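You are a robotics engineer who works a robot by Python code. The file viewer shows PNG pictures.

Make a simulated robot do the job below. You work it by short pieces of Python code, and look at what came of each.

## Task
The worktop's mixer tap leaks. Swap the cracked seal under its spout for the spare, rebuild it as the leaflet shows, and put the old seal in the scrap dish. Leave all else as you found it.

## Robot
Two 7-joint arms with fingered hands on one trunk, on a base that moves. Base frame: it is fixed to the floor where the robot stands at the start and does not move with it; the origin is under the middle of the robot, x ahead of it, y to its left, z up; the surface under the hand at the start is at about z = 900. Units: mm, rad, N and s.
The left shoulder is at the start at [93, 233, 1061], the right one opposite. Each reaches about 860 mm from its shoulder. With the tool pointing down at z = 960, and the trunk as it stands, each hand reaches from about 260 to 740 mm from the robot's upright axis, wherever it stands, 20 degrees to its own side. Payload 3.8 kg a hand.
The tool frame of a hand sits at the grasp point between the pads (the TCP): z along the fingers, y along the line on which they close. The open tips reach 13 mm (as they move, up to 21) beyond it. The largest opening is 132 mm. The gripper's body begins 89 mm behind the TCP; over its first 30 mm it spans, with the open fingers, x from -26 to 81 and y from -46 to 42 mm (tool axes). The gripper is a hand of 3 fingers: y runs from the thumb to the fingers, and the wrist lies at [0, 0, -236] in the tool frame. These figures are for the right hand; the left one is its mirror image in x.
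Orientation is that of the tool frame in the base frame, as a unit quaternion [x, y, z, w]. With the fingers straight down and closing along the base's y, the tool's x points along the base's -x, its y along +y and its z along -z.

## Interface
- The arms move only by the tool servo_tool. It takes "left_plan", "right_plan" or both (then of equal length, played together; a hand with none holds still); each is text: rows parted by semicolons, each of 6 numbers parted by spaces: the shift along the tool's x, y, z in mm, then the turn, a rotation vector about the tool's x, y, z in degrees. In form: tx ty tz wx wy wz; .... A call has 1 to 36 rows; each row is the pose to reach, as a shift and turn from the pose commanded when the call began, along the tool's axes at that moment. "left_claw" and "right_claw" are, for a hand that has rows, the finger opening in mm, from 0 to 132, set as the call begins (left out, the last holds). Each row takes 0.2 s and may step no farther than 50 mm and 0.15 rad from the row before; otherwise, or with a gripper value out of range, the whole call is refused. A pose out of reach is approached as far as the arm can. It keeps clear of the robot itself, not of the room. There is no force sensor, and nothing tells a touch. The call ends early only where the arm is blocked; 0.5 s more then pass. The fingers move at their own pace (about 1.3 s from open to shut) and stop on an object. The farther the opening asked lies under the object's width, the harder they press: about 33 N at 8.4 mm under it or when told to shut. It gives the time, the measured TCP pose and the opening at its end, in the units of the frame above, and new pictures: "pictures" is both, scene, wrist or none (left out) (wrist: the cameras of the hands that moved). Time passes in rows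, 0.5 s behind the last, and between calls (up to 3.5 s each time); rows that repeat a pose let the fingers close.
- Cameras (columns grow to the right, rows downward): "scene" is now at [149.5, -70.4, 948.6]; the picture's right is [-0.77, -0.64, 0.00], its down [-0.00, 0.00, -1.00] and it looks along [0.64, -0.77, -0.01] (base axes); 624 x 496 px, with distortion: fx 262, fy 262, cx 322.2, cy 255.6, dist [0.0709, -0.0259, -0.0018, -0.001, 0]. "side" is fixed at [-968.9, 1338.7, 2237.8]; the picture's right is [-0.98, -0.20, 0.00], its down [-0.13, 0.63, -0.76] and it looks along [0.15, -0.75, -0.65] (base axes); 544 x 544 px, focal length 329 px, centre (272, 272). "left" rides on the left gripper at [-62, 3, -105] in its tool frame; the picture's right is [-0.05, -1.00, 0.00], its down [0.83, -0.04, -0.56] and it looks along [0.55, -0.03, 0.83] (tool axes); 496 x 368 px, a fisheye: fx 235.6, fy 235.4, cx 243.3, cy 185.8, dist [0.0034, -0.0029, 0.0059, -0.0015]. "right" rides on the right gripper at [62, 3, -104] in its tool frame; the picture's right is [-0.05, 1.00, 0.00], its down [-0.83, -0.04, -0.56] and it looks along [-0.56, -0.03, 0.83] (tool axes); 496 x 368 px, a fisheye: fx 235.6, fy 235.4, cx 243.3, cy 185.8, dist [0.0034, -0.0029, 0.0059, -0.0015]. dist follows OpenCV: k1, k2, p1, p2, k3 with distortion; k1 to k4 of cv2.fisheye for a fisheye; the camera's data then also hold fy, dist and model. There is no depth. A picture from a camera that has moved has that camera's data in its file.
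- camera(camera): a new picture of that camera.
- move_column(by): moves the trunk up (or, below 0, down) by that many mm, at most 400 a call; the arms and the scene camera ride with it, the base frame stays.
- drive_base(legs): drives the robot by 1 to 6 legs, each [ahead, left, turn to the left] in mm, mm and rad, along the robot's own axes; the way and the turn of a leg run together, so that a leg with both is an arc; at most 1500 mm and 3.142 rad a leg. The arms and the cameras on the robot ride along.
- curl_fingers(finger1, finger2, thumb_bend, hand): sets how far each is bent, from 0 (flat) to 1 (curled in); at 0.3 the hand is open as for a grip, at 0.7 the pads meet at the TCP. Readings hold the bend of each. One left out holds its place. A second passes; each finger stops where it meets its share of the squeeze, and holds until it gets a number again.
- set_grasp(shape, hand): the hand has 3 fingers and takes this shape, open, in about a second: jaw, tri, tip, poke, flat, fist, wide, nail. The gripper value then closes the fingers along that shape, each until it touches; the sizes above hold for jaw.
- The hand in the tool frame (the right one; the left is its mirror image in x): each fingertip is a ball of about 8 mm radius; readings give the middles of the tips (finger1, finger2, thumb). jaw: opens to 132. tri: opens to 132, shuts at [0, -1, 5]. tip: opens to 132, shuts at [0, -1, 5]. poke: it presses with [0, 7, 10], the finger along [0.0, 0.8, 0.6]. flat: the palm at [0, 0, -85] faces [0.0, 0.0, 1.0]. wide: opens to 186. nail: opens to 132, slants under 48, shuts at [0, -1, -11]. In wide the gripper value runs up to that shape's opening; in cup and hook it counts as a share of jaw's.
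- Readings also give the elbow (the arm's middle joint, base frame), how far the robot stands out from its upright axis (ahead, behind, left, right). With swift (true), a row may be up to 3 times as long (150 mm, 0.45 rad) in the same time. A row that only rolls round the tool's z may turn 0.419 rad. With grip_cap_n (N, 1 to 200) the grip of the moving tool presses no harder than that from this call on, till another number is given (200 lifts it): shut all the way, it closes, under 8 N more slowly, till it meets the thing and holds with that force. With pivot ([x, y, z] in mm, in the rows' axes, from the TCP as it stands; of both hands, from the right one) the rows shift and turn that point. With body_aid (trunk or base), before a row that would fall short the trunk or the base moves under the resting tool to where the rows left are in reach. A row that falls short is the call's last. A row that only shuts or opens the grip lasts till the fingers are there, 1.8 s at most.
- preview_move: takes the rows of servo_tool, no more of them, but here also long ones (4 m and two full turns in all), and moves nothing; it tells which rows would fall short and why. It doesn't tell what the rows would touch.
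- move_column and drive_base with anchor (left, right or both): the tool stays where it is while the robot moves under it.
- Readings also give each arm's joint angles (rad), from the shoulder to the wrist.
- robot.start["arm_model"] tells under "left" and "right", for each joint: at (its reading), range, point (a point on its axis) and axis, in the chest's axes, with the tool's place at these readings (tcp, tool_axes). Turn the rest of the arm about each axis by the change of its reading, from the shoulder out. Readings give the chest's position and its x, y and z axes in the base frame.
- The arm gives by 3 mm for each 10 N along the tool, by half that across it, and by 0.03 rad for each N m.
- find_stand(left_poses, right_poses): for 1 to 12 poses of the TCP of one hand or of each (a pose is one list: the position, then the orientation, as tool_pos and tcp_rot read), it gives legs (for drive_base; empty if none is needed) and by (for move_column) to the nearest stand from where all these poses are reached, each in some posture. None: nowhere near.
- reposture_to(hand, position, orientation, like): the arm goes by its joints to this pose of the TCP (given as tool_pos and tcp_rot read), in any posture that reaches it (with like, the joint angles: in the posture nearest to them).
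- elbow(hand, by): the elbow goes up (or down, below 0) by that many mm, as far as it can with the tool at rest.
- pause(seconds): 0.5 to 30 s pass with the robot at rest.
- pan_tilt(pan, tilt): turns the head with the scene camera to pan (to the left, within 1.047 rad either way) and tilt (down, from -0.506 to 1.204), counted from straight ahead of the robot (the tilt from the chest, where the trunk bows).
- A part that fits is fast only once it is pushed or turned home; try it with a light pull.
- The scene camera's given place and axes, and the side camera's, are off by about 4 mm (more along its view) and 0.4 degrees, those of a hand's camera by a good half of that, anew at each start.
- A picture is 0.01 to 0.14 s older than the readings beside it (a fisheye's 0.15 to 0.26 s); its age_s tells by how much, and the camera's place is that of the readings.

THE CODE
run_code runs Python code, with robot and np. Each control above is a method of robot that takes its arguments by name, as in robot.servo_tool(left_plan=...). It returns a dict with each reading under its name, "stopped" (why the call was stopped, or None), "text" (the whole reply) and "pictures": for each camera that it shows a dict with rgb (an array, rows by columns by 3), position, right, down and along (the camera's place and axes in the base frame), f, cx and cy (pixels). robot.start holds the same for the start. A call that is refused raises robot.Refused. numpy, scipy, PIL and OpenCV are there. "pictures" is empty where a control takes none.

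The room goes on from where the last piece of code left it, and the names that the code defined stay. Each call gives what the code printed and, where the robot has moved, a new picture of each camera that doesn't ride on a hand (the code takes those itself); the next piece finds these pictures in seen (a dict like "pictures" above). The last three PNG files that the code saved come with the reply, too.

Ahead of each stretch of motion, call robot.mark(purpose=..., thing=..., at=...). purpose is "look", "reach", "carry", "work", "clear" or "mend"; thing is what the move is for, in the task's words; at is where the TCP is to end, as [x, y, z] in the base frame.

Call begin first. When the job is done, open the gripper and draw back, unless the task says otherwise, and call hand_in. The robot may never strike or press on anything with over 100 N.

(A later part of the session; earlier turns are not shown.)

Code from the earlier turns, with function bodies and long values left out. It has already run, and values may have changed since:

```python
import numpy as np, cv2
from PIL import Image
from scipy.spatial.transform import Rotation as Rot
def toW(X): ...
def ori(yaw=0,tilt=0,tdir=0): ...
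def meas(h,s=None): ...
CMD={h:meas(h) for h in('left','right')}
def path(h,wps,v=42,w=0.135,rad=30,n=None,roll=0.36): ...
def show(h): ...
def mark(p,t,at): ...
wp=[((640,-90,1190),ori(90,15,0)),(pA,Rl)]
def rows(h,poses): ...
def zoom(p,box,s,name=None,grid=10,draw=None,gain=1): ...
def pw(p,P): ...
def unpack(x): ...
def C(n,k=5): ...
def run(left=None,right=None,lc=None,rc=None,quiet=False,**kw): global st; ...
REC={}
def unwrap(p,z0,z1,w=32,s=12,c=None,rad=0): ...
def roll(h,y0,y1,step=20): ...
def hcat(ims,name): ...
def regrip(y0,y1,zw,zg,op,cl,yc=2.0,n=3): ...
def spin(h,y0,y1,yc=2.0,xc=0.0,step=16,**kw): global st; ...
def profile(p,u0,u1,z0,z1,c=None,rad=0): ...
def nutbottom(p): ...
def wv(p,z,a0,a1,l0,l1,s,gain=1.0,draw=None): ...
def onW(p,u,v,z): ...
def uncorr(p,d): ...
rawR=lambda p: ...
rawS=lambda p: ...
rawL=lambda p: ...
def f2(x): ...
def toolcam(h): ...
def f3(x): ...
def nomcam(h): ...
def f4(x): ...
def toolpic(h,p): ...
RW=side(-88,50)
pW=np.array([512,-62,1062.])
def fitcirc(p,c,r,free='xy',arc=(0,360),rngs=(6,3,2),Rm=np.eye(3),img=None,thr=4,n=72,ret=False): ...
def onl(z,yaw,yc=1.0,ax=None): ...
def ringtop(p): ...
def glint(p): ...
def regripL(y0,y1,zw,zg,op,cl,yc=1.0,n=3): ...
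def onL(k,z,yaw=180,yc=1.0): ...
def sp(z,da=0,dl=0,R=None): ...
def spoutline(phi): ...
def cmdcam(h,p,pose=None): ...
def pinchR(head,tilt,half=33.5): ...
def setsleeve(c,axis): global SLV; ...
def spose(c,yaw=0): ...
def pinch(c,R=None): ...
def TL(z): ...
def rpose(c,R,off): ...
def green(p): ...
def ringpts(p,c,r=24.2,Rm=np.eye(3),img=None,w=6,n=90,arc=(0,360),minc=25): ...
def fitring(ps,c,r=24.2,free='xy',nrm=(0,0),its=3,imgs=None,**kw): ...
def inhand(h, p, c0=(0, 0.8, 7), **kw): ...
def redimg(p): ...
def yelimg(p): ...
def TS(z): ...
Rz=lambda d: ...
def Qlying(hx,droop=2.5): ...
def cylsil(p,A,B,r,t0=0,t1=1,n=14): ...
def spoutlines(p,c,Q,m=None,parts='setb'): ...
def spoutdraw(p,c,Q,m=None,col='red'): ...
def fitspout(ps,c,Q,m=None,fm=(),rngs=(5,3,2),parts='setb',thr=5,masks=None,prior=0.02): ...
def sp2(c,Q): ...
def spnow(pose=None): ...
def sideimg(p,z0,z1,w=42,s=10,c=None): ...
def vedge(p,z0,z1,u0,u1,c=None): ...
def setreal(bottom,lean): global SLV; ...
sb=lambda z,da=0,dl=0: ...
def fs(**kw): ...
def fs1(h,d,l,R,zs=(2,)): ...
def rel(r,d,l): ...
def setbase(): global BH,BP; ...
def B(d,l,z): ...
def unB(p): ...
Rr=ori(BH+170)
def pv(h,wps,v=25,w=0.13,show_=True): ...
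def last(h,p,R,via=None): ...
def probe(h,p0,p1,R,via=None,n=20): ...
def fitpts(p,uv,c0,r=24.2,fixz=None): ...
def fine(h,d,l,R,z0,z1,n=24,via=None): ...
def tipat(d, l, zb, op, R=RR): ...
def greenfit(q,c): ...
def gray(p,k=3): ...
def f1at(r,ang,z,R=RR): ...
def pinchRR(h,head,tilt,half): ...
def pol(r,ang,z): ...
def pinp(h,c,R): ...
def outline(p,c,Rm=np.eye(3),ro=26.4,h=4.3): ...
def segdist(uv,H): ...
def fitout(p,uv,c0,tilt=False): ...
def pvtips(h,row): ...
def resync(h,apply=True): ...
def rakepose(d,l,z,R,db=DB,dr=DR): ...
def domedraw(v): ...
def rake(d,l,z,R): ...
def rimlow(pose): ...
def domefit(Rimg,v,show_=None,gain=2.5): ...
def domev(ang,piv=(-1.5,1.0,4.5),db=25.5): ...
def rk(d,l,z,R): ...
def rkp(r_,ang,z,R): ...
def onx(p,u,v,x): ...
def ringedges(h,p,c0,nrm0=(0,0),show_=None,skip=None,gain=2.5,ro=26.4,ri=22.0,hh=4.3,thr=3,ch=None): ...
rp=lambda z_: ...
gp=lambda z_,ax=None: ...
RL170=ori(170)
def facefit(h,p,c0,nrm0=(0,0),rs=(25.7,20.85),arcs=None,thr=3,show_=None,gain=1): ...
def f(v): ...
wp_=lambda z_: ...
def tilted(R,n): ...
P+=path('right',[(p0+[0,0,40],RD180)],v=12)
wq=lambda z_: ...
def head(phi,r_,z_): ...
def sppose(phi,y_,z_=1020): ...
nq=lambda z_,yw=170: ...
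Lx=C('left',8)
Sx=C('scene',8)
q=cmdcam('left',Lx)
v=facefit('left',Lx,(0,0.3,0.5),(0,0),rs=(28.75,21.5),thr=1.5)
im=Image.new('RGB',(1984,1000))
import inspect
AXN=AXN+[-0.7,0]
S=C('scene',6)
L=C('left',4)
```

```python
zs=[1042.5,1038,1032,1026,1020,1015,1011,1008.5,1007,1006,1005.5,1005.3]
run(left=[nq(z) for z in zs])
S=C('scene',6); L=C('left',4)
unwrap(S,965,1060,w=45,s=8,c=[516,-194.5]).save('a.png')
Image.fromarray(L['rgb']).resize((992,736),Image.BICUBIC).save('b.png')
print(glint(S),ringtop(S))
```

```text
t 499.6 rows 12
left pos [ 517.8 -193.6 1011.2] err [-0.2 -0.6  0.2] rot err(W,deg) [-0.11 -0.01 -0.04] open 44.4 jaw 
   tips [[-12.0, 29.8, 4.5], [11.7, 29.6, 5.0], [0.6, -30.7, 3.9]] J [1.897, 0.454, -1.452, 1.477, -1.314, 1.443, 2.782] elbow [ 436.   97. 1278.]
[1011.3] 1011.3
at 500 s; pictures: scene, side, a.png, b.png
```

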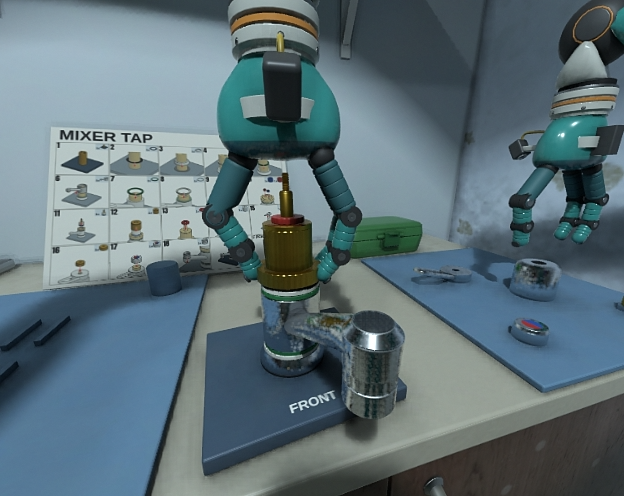

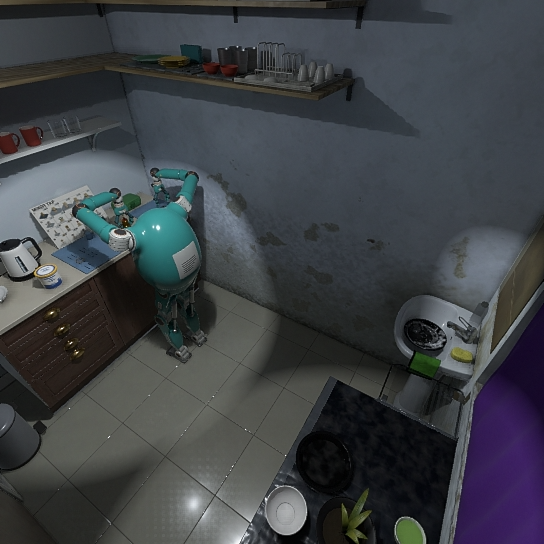

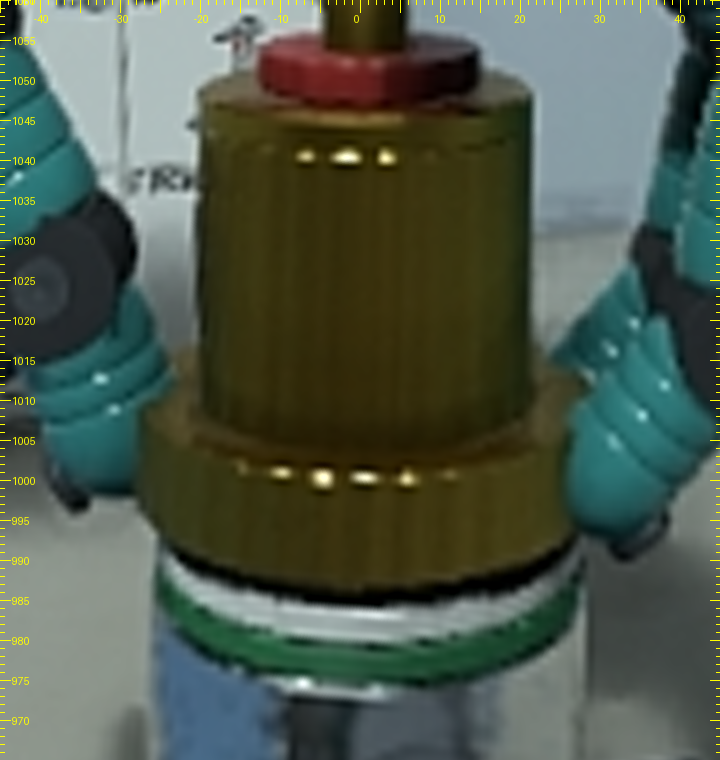

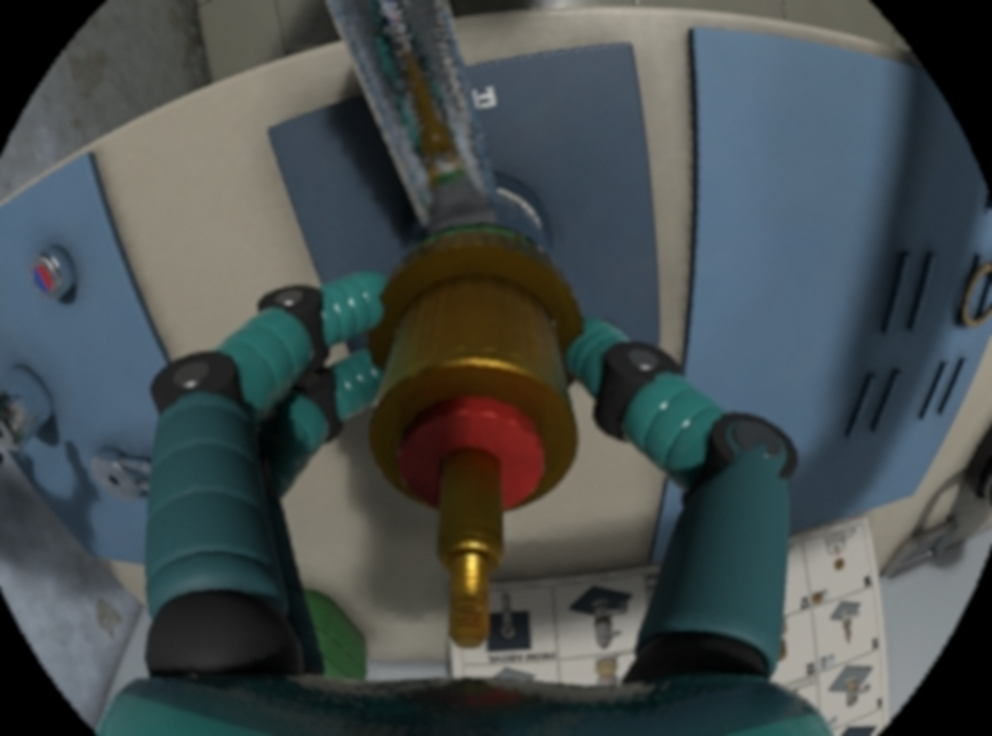

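```python
mark('work','ring nut',[*AXN,1009.6])
run(left=[nq(1004.4),nq(1003.9)])
S=C('scene',6)
print(glint(S),ringtop(S))
unwrap(S,965,1060,w=45,s=8,c=[516,-194.5]).save('a.png')
```

```text
t 500.1 rows 2
left pos [ 517.8 -193.6 1011. ] err [-0.2 -0.6  1.4] rot err(W,deg) [-0.23 -0.02  0.07] open 44.4 jaw 
   tips [[-12.0, 29.8, 4.5], [11.7, 29.6, 5.0], [0.6, -30.7, 3.9]] J [1.895, 0.454, -1.452, 1.477, -1.316, 1.443, 2.782] elbow [ 436.   94. 1274.]
[1011.3] 1011.3
at 500 s; pictures: scene, side, a.png
```

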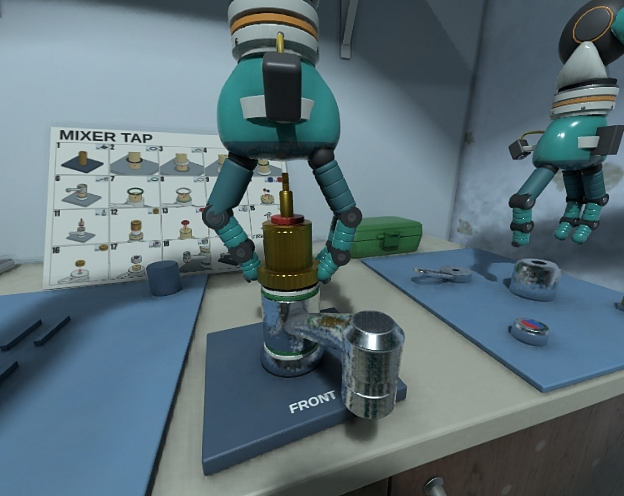

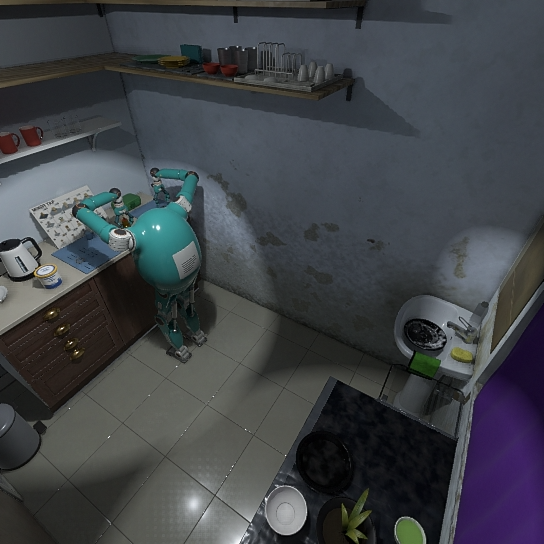

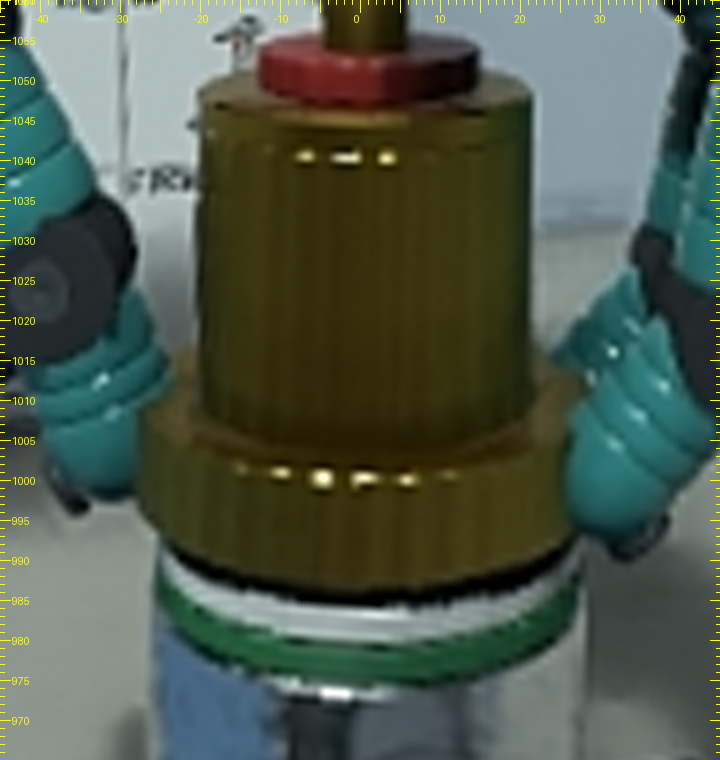

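```python
def spinrows(y0,y1,step=16):
    n=int(np.ceil(abs(y1-y0)/step))+1; t=np.arange(1,n+1); tot=n-1
    s=np.where(t<1.01,t*t/2,np.where(t>tot,tot-(n-t)**2/2,t-.5))/tot
    return '; '.join('0 0 0 0 0 %.3f'%(-(y1-y0)*k) for k in s)
r=robot.preview_move(left_plan=spinrows(170,-150)); print(r['text'][:400])
if 'short' not in r['text'] or 'no row' in r['text'].lower():
    spin('left',170,-150,0.5,-1.0)
    S=C('scene',6); print(glint(S),ringtop(S))
    unwrap(S,965,1060,w=45,s=8,c=[516,-194.5]).save('a.png')
```

```text
every row is in reach
left fingertips at the last pose, as now bent (base frame): [[411.0, -393.0, 1004.0], [435.0, -389.0, 1004.0], [413.0, -330.0, 1005.0]]
t 504.8 None []
left pos [ 517.3 -193.4 1009.8] err [-0.3 -1.   0.2] rot err(W,deg) [-0.21 -0.1  -0.26] open 43.7 jaw 
   tips [[-11.6, 31.0, 4.5], [12.8, 29.1, 5.8], [0.6, -30.7, 3.9]] J [1.73, 0.417, -1.223, 1.484, -1.508, 1.628, -2.77] elbow [ 442.   98. 1226.]
[1010.] 1009.95
at 505 s; pictures: scene, side, a.png
```

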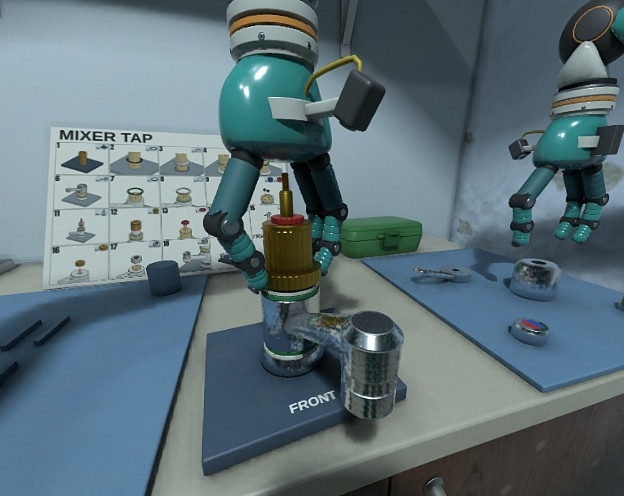

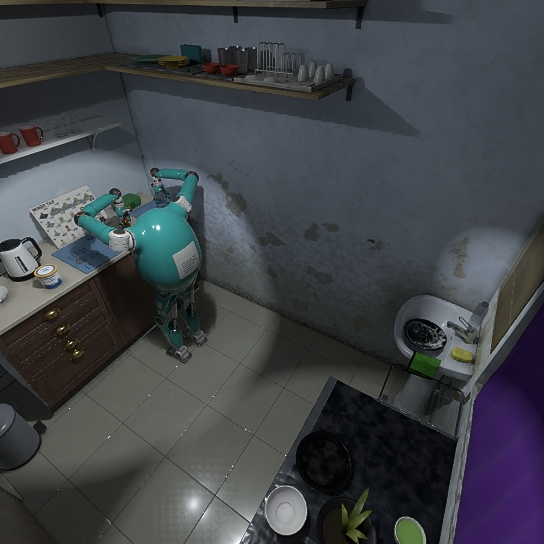

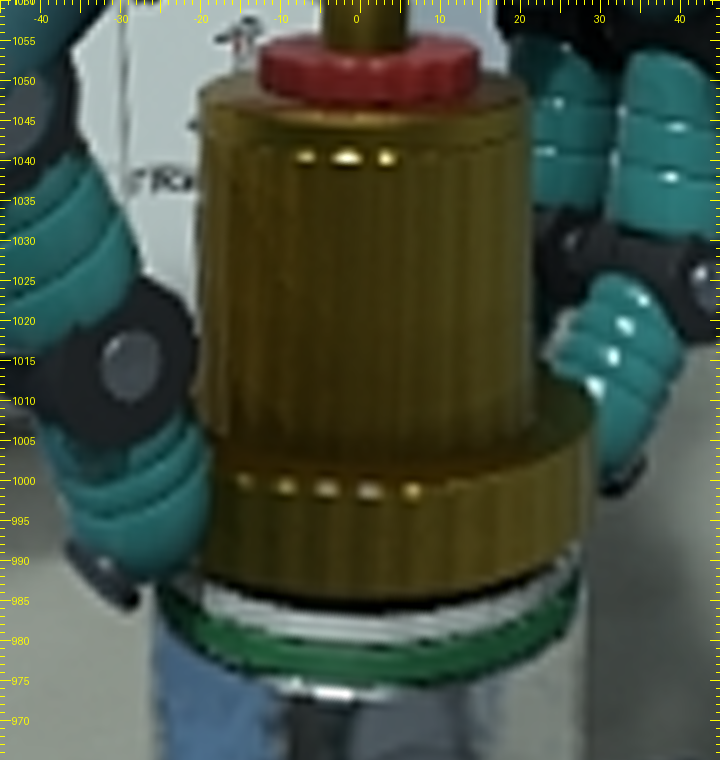

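```python
AXL=np.array([516.5,-193.8])
regripL(-150,170,1011,1009.3,70,43,yc=1.0)
spin('left',170,-150,1.0,0)
S=C('scene',6); print(glint(S),ringtop(S))
unwrap(S,965,1060,w=45,s=8,c=[516,-194.5]).save('a.png')
```

```text
t 511.6 rows 3
left pos [ 516.4 -192.3 1009.5] err [-0.2  0.5  0.2] rot err(W,deg) [ 0.01 -0.11 -0.04] open 49.2 jaw 
   tips [[-11.7, 31.7, 4.5], [12.4, 33.0, 5.4], [-0.5, -33.2, 3.4]] J [1.908, 0.457, -1.461, 1.491, -1.312, 1.436, 2.791] elbow [ 436.   93. 1278.]
t 516.7 None []
left pos [ 515.5 -192.6 1008.4] err [-0.5  0.3 -0.9] rot err(W,deg) [-0.2   0.16 -0.02] open 49.5 jaw 
   tips [[-11.7, 31.7, 4.5], [12.4, 33.0, 5.4], [-0.5, -33.2, 3.4]] J [1.735, 0.417, -1.225, 1.491, -1.503, 1.628, -2.759] elbow [ 446.   97. 1221.]
[1008.6  1011.75] 1011.75
at 517 s; pictures: scene, side, a.png
```

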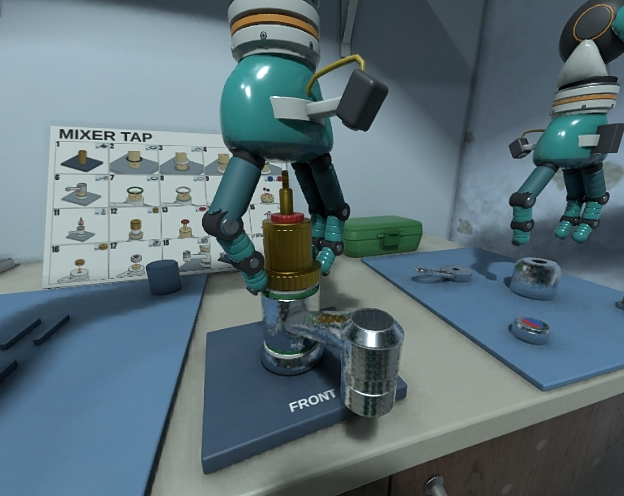

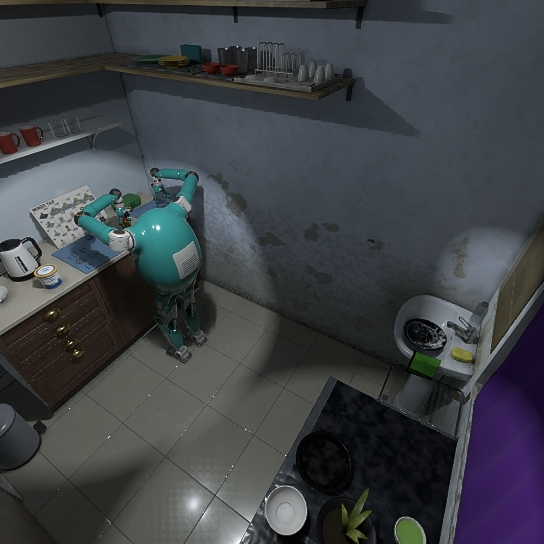

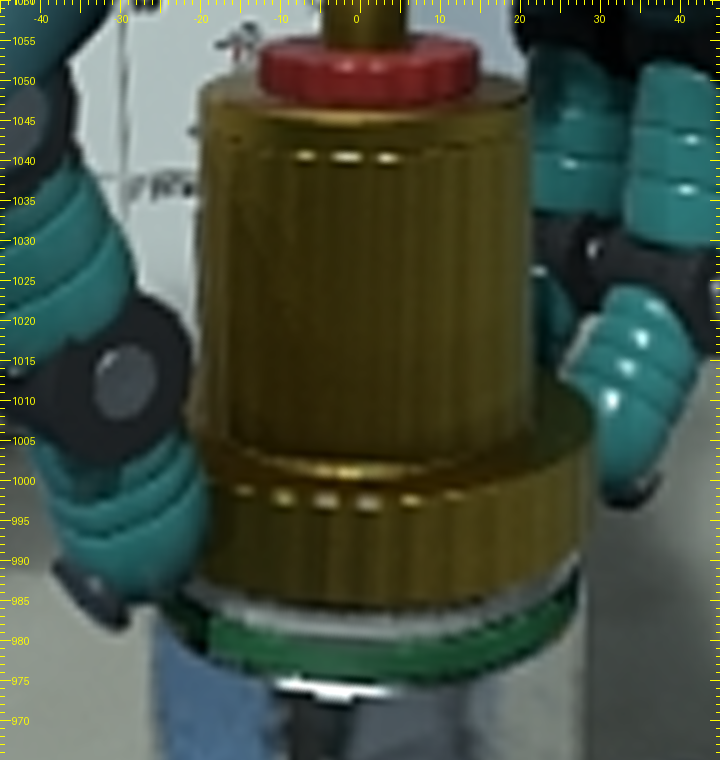

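```python
th=np.linspace(0,2*np.pi,40)
def headc(phi,z=1030.7,r=133.3,rad=12):
    c=head(phi,r,z); return np.array(c)+np.c_[rad*np.cos(th),rad*np.sin(th),0*th]
zoom(S,(330,295,420,430),8,'a.png',draw=[(headc(184.5),'red'),(headc(186),'lime')])
unwrap(S,900,1020,w=45,s=8,c=[516,-194.5]).save('b.png')
```

```text
at 517 s; pictures: a.png, b.png
```

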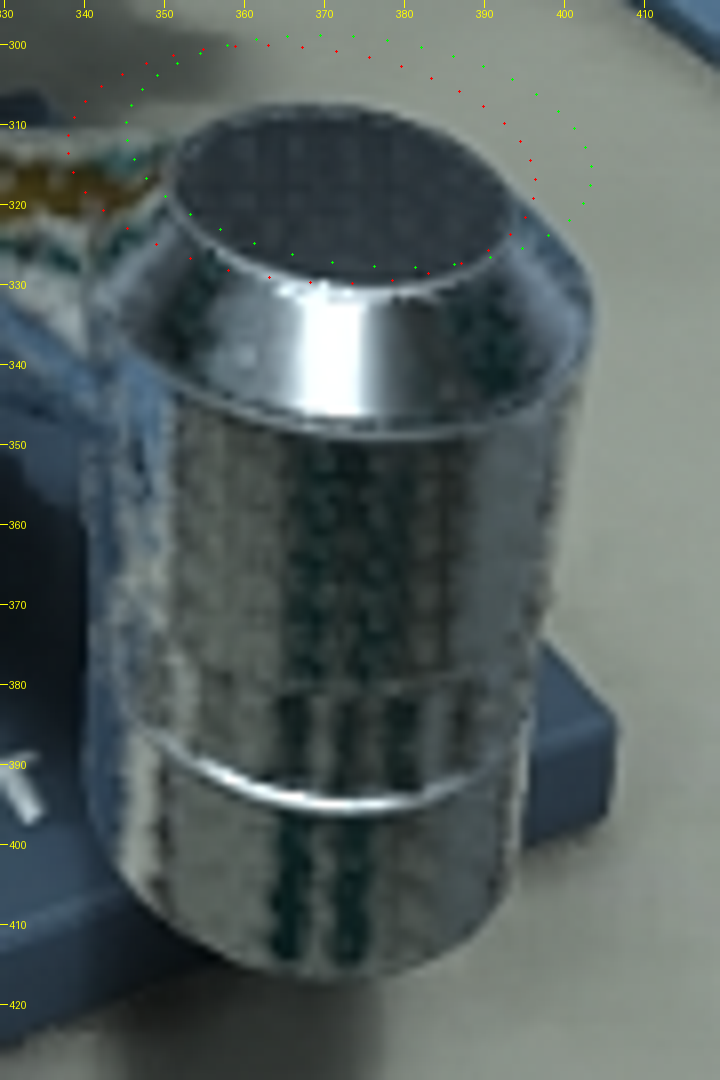

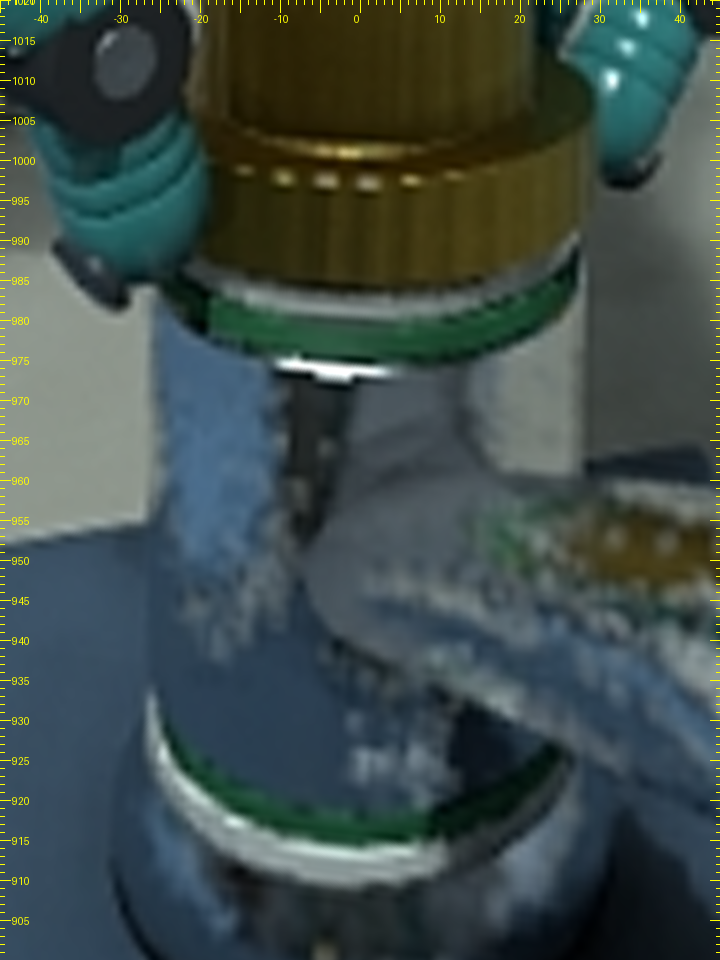

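```python
regripL(-150,170,1010.5,1008.6,70,43,yc=1.0)
spin('left',170,-150,1.0,0)
S=C('scene',6); print(glint(S),ringtop(S))
unwrap(S,965,1060,w=45,s=8,c=[516,-194.5]).save('a.png')
zoom(S,(330,295,420,430),8,'b.png',draw=[(headc(185.3,1029,rad=8.8),'red')])
```

```text
t 523.9 rows 3
left pos [ 516.4 -192.4 1008.9] err [-0.3  0.4  0.3] rot err(W,deg) [-0.22 -0.13 -0.04] open 48.5 jaw 
   tips [[-11.9, 32.4, 4.9], [12.6, 32.1, 4.9], [0.1, -33.1, 4.2]] J [1.901, 0.459, -1.456, 1.491, -1.319, 1.436, 2.793] elbow [ 435.   95. 1277.]
t 529.0 None []
left pos [ 515.9 -192.6 1007.5] err [-0.1  0.4 -1.1] rot err(W,deg) [ 0.05 -0.1   0.21] open 48.5 jaw 
   tips [[-11.9, 32.4, 4.9], [12.6, 32.1, 4.9], [0.1, -33.1, 4.2]] J [1.737, 0.414, -1.227, 1.487, -1.506, 1.628, -2.758] elbow [ 443.   97. 1223.]
[1007.55 1011.7 ] 1011.7
at 529 s; pictures: scene, side, a.png, b.png
```

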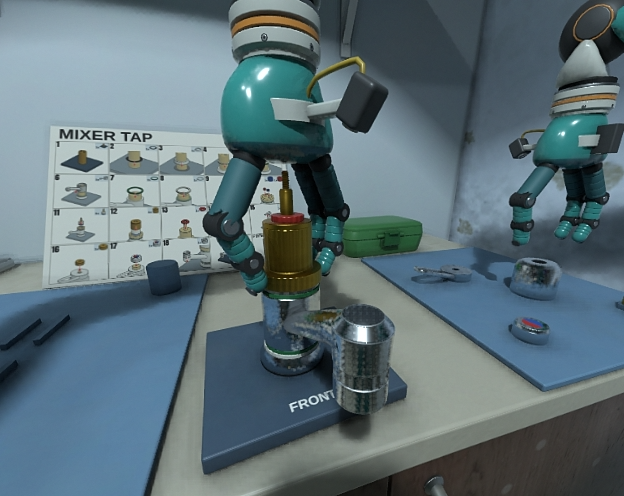

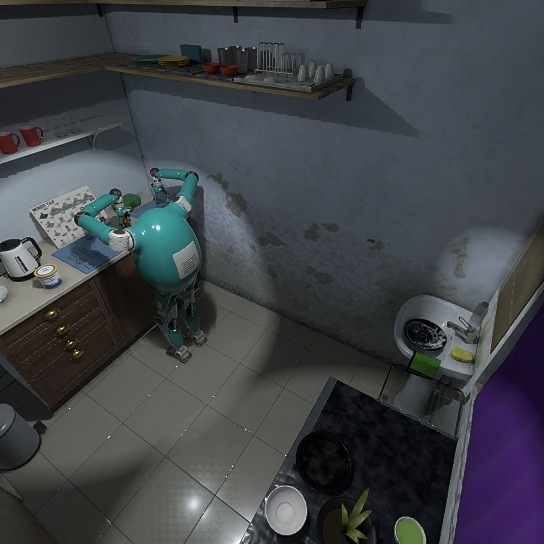

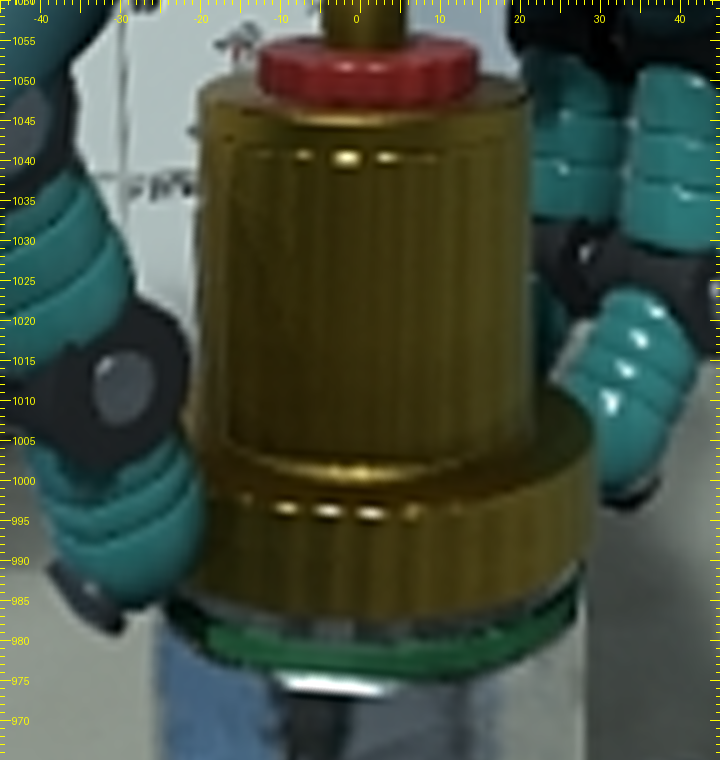

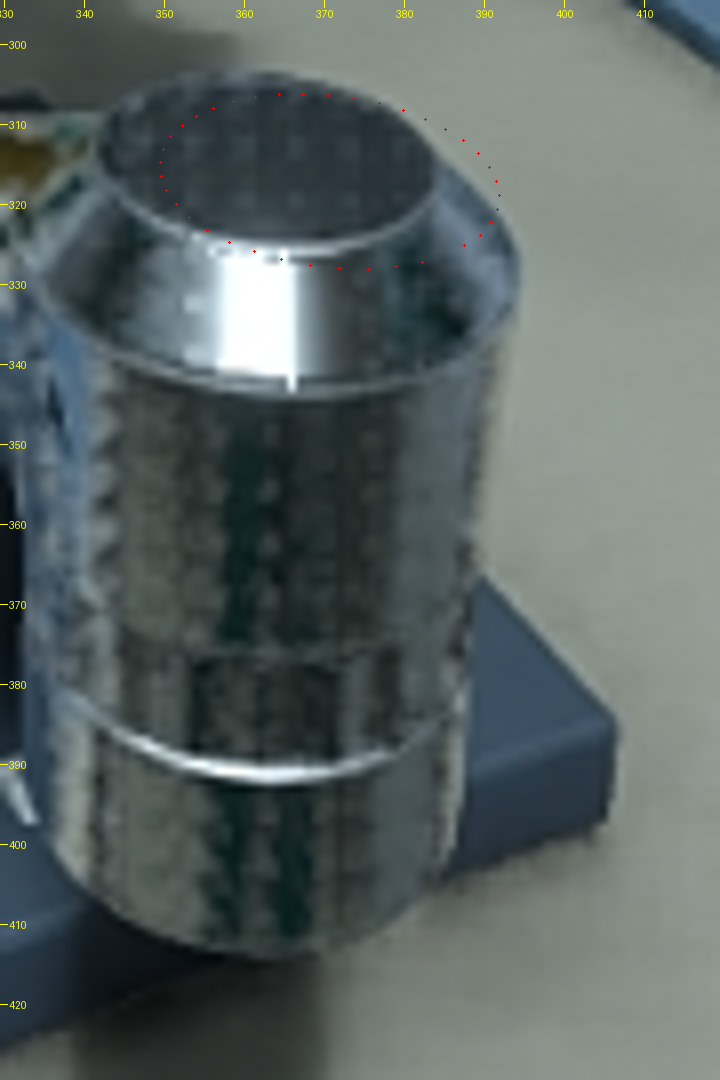

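```python
def headfit(S_,show_=False):
    g=S_['rgb'].astype(float)
    best=None
    from scipy.optimize import minimize
    gs=cv2.GaussianBlur(g.sum(2).astype(np.float32),(0,0),0.7)
    def samp(P):
        uv=pw(S_,P).astype(np.float32); return cv2.remap(gs,uv[None,:,0],uv[None,:,1],cv2.INTER_LINEAR)[0]
    f=lambda x:np.mean(np.minimum(samp(headc(x[0],x[1],rad=8.0)),330))-np.mean(np.minimum(samp(headc(x[0],x[1],rad=9.6)),330))
    c=[(f((p_,z_)),p_,z_) for p_ in np.arange(165,200,0.25) for z_ in np.arange(1026,1034,0.25)]
    return min(c)
print(headfit(S))
regripL(-150,170,1010.5,1008.3,70,43,yc=1.0)
spin('left',170,70,1.0,0,step=14)
S=C('scene',6); print(glint(S),ringtop(S),headfit(S))
unwrap(S,965,1060,w=45,s=8,c=[516,-194.5]).save('a.png')
```

```text
(np.float32(-71.28354), np.float64(183.5), np.float64(1031.5))
t 536.9 rows 3
left pos [ 517.  -193.5 1007.1] err [ 0.3 -0.6 -1.2] rot err(W,deg) [ 0.01 -0.11  0.07] open 49.1 jaw 
   tips [[-12.0, 31.9, 5.5], [12.9, 33.2, 5.2], [-0.3, -32.9, 3.2]] J [1.904, 0.456, -1.463, 1.487, -1.314, 1.435, 2.791] elbow [ 437.   92. 1278.]
t 539.1 None []
left pos [ 517.8 -194.  1006.4] err [ 0.4  0.1 -1.9] rot err(W,deg) [-0.    0.32  0.5 ] open 48.5 jaw 
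   tips [[-12.0, 31.9, 5.5], [12.9, 33.2, 5.2], [-0.4, -33.4, 3.8]] J [1.824, 0.436, -1.353, 1.475, -1.4, 1.525, 1.066] elbow [ 441.   95. 1256.]
[1010.65] 1027.25 (np.float32(-75.20978), np.float64(182.0), np.float64(1031.25))
at 539 s; pictures: scene, side, a.png
```

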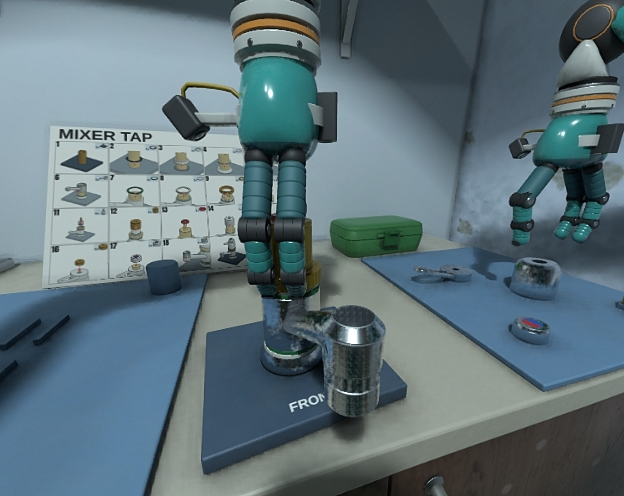

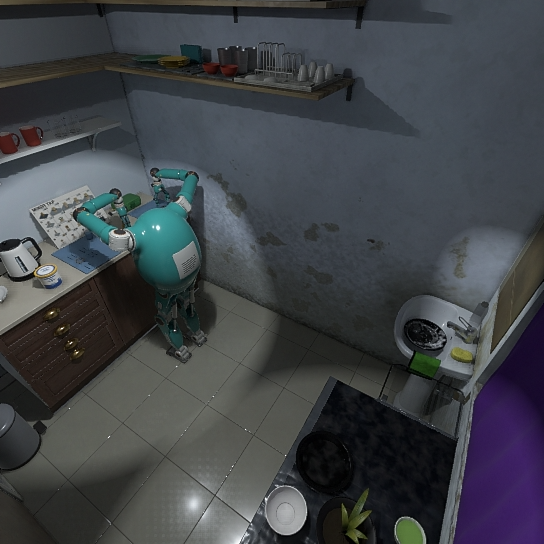

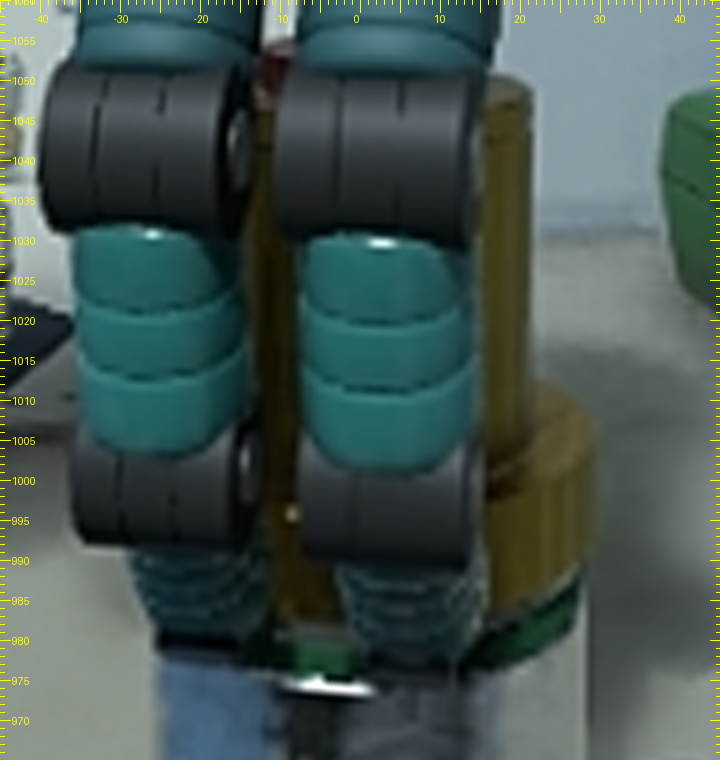

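```python
def rerr(h):
    p,R=meas(h); return np.degrees(Rot.from_matrix(R@CMD[h][1].T).as_rotvec())
spin('left',70,25,1.0,0,step=10)
S=C('scene',6); print(glint(S),ringtop(S),headfit(S),rerr('left'))
L=C('left',3); Image.fromarray(L['rgb']).resize((992,736),Image.BICUBIC).save('b.png')
unwrap(S,965,1060,w=45,s=8,c=[516,-194.5]).save('a.png')
```

```text
t 540.7 None []
left pos [ 519.8 -193.2 1007.3] err [ 2.8  1.5 -1. ] rot err(W,deg) [0.06 0.15 1.18] open 48.8 jaw 
   tips [[-12.0, 31.9, 5.5], [12.9, 33.2, 5.2], [-0.4, -33.4, 3.8]] J [1.801, 0.429, -1.316, 1.468, -1.429, 1.557, 0.295] elbow [ 443.   95. 1244.]
[1006.7 1011.7] 1006.7 (np.float32(-77.910645), np.float64(180.0), np.float64(1031.25)) [0.062 0.15  1.185]
at 541 s; pictures: scene, side, b.png, a.png
```

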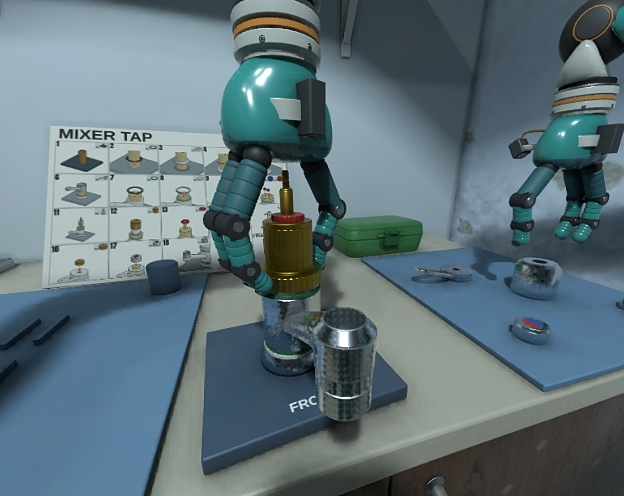

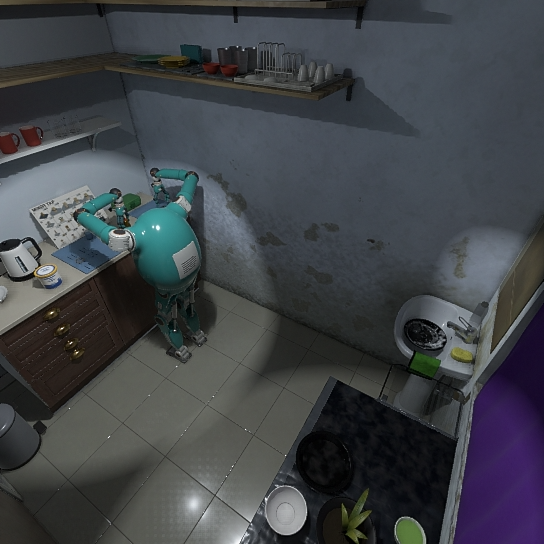

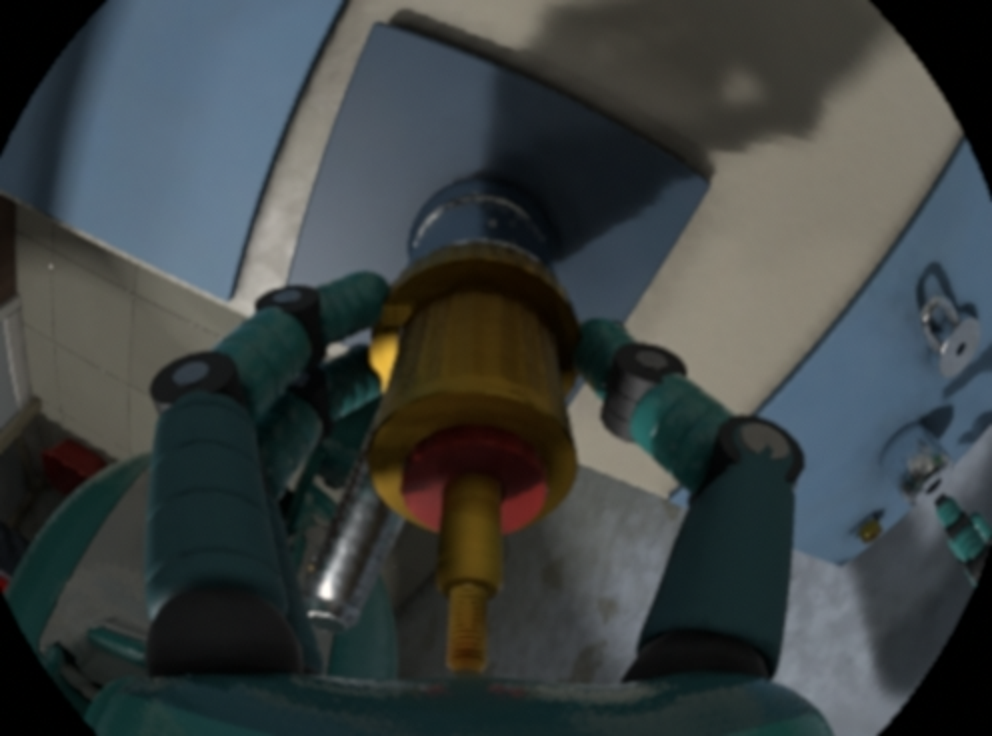

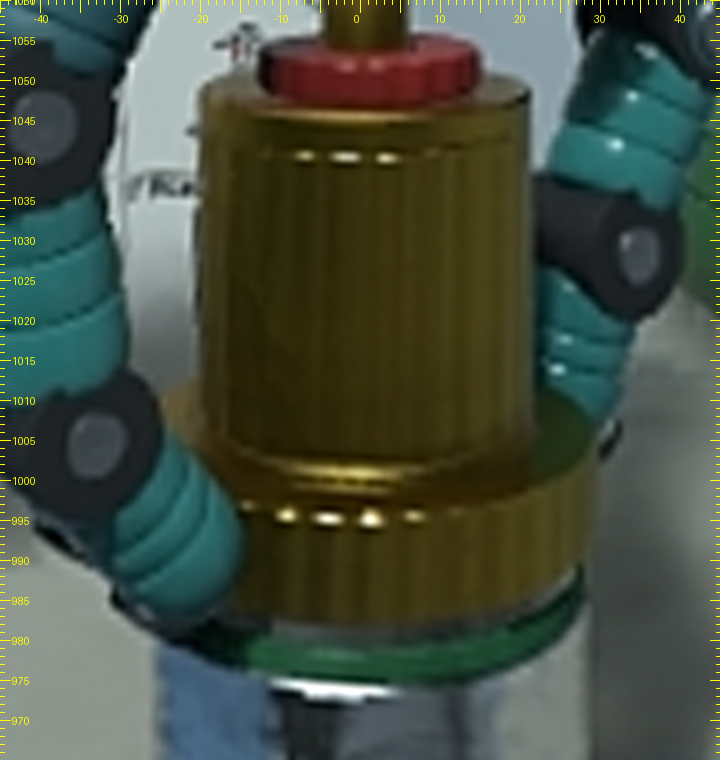

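```python
S0=S
spin('left',25,10,1.0,0,step=5)
S=C('scene',6); print(glint(S),ringtop(S),headfit(S),rerr('left'))
a=unwrap(S0,975,1010,w=35,s=14,c=[516,-194.5]); b=unwrap(S,975,1010,w=35,s=14,c=[516,-194.5])
im=Image.new('RGB',(a.width,a.height*2)); im.paste(a,(0,0)); im.paste(b,(0,a.height)); im.save('a.png')
```

```text
t 541.8 None []
left pos [ 513. -195. 1009.] err [-3.7 -0.2  0.7] rot err(W,deg) [0.05 0.25 0.82] open 49.0 jaw 
   tips [[-12.2, 33.6, 4.7], [12.9, 30.9, 5.0], [-0.4, -33.4, 3.8]] J [1.794, 0.428, -1.304, 1.482, -1.435, 1.564, 0.038] elbow [ 442.   96. 1242.]
[1006.65 1011.65] 1006.65 (np.float32(-72.671875), np.float64(179.5), np.float64(1032.0)) [0.051 0.251 0.822]
at 542 s; pictures: scene, side, a.png
```

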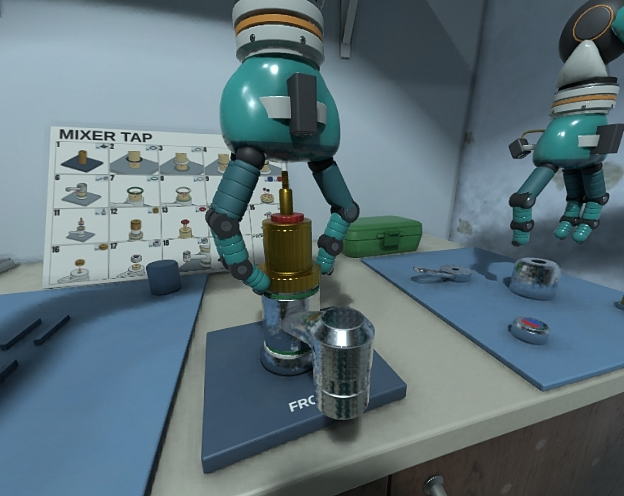

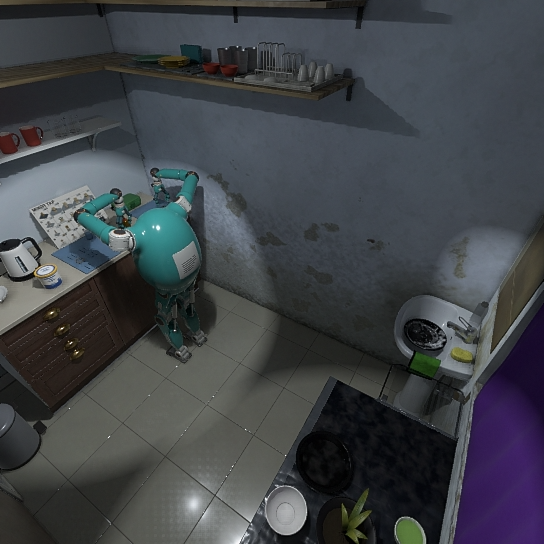

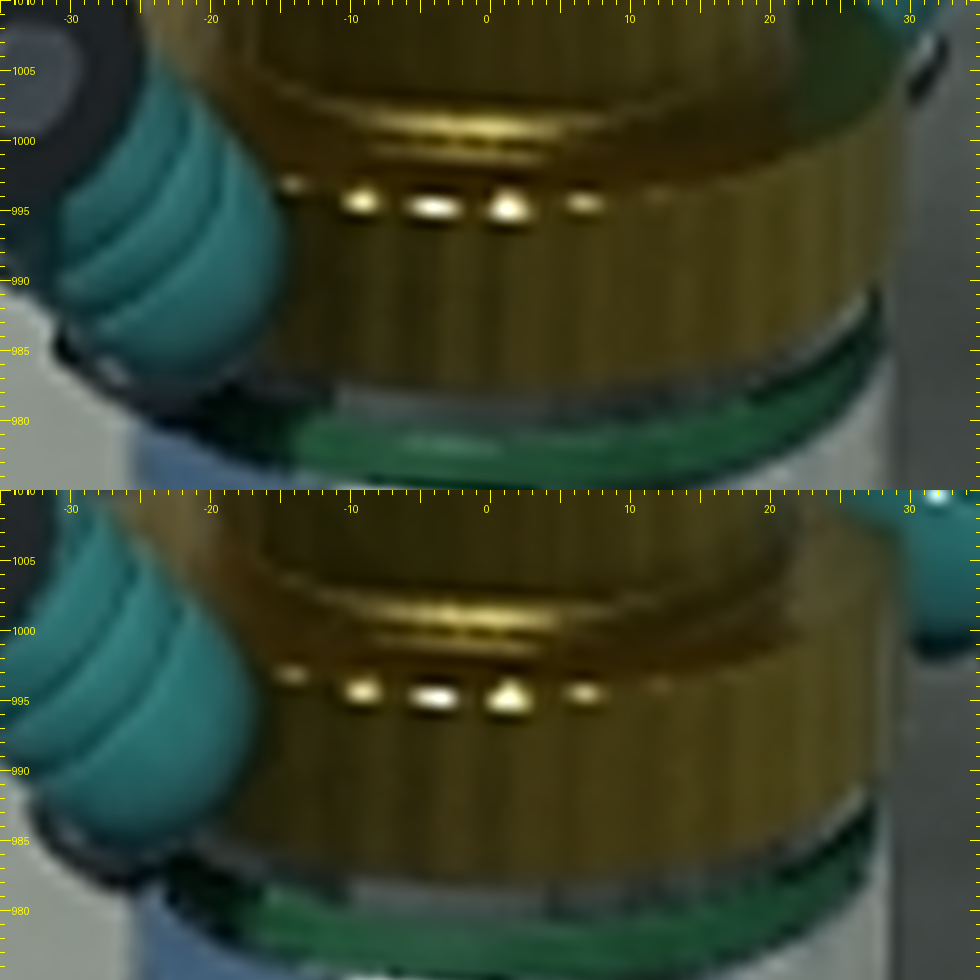

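```python
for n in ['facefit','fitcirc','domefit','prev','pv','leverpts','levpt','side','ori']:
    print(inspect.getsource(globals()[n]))
Rr=C('right',5); q=cmdcam('right',Rr)
Image.fromarray(Rr['rgb']).resize((992,736),Image.BICUBIC).save('a.png')
wp=[(np.array([510,-195,1016.]),ori(9)),(np.array([440,-200,1025.]),ori(6)),(np.array([386,-210,1026.]),ori(5)),(np.array([384,-233.5,1026.]),ori(5))]
P=path('left',wp); print(len(P)); print(robot.preview_move(left_plan=rows('left',P))['text'])
print(RW,pW)
```

```text
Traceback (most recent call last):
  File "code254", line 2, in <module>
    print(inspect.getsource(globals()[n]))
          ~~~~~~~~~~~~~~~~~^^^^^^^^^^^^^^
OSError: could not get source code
at 542 s; pictures: none, as the robot has not moved
```

```python
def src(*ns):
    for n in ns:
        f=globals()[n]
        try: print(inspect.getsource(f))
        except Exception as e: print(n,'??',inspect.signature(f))
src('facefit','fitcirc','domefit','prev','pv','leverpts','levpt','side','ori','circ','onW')
Rr=C('right',5); q=cmdcam('right',Rr)
Image.fromarray(Rr['rgb']).resize((992,736),Image.BICUBIC).save('a.png')
wp=[(np.array([510,-195,1016.]),ori(9)),(np.array([440,-200,1025.]),ori(6)),(np.array([386,-210,1026.]),ori(5)),(np.array([384,-233.5,1026.]),ori(5))]
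P=path('left',wp); print(len(P)); print(robot.preview_move(left_plan=rows('left',P))['text'])
print(RW,pW)
```

```text
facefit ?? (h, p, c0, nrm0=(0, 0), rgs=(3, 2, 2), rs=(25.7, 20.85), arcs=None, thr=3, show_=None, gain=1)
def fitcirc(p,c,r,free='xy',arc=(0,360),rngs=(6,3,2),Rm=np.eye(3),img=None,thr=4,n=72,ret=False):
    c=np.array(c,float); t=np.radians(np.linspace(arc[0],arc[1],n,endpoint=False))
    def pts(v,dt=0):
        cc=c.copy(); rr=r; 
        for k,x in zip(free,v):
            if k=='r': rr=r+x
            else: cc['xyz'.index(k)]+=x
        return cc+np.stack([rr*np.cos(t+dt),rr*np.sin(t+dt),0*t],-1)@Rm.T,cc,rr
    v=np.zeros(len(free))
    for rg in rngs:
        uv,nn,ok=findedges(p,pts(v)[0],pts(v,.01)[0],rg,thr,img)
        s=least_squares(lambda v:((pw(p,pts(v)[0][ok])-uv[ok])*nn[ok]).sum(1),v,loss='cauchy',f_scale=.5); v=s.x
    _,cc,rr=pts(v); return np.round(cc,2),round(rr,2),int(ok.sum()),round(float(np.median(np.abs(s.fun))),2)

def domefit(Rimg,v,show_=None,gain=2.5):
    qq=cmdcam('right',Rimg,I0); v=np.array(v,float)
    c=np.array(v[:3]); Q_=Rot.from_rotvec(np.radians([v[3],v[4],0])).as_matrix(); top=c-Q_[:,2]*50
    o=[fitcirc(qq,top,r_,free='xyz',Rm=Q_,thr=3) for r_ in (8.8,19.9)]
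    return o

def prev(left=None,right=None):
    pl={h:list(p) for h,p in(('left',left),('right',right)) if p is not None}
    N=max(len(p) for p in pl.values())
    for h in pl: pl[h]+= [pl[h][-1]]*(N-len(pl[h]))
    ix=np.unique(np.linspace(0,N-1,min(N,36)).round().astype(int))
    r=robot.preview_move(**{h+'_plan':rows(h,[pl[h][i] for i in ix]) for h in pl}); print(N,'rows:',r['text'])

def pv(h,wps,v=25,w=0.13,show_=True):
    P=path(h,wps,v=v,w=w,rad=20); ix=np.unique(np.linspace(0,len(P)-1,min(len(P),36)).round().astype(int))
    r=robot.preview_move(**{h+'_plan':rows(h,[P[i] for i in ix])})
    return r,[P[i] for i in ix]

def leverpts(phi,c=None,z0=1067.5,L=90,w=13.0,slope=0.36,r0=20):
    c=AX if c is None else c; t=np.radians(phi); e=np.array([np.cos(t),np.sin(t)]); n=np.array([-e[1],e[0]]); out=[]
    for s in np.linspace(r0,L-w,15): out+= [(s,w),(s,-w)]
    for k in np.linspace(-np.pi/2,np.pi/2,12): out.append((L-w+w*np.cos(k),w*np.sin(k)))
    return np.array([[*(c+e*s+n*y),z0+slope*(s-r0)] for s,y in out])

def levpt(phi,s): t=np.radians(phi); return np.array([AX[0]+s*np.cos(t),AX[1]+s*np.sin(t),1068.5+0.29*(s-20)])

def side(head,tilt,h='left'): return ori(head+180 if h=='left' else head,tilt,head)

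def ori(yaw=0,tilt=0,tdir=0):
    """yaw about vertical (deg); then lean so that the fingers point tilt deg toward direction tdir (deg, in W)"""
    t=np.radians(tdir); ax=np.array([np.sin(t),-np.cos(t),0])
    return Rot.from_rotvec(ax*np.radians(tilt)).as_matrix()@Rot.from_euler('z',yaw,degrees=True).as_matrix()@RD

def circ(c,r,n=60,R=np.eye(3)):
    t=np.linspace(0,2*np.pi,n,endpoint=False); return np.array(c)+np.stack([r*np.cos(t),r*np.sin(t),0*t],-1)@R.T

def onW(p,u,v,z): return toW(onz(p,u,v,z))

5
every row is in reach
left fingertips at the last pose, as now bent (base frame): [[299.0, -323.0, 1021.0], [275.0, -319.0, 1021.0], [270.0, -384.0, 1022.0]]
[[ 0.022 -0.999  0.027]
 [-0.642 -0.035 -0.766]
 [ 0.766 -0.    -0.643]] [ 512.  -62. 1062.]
at 542 s; pictures: scene, side, a.png
```

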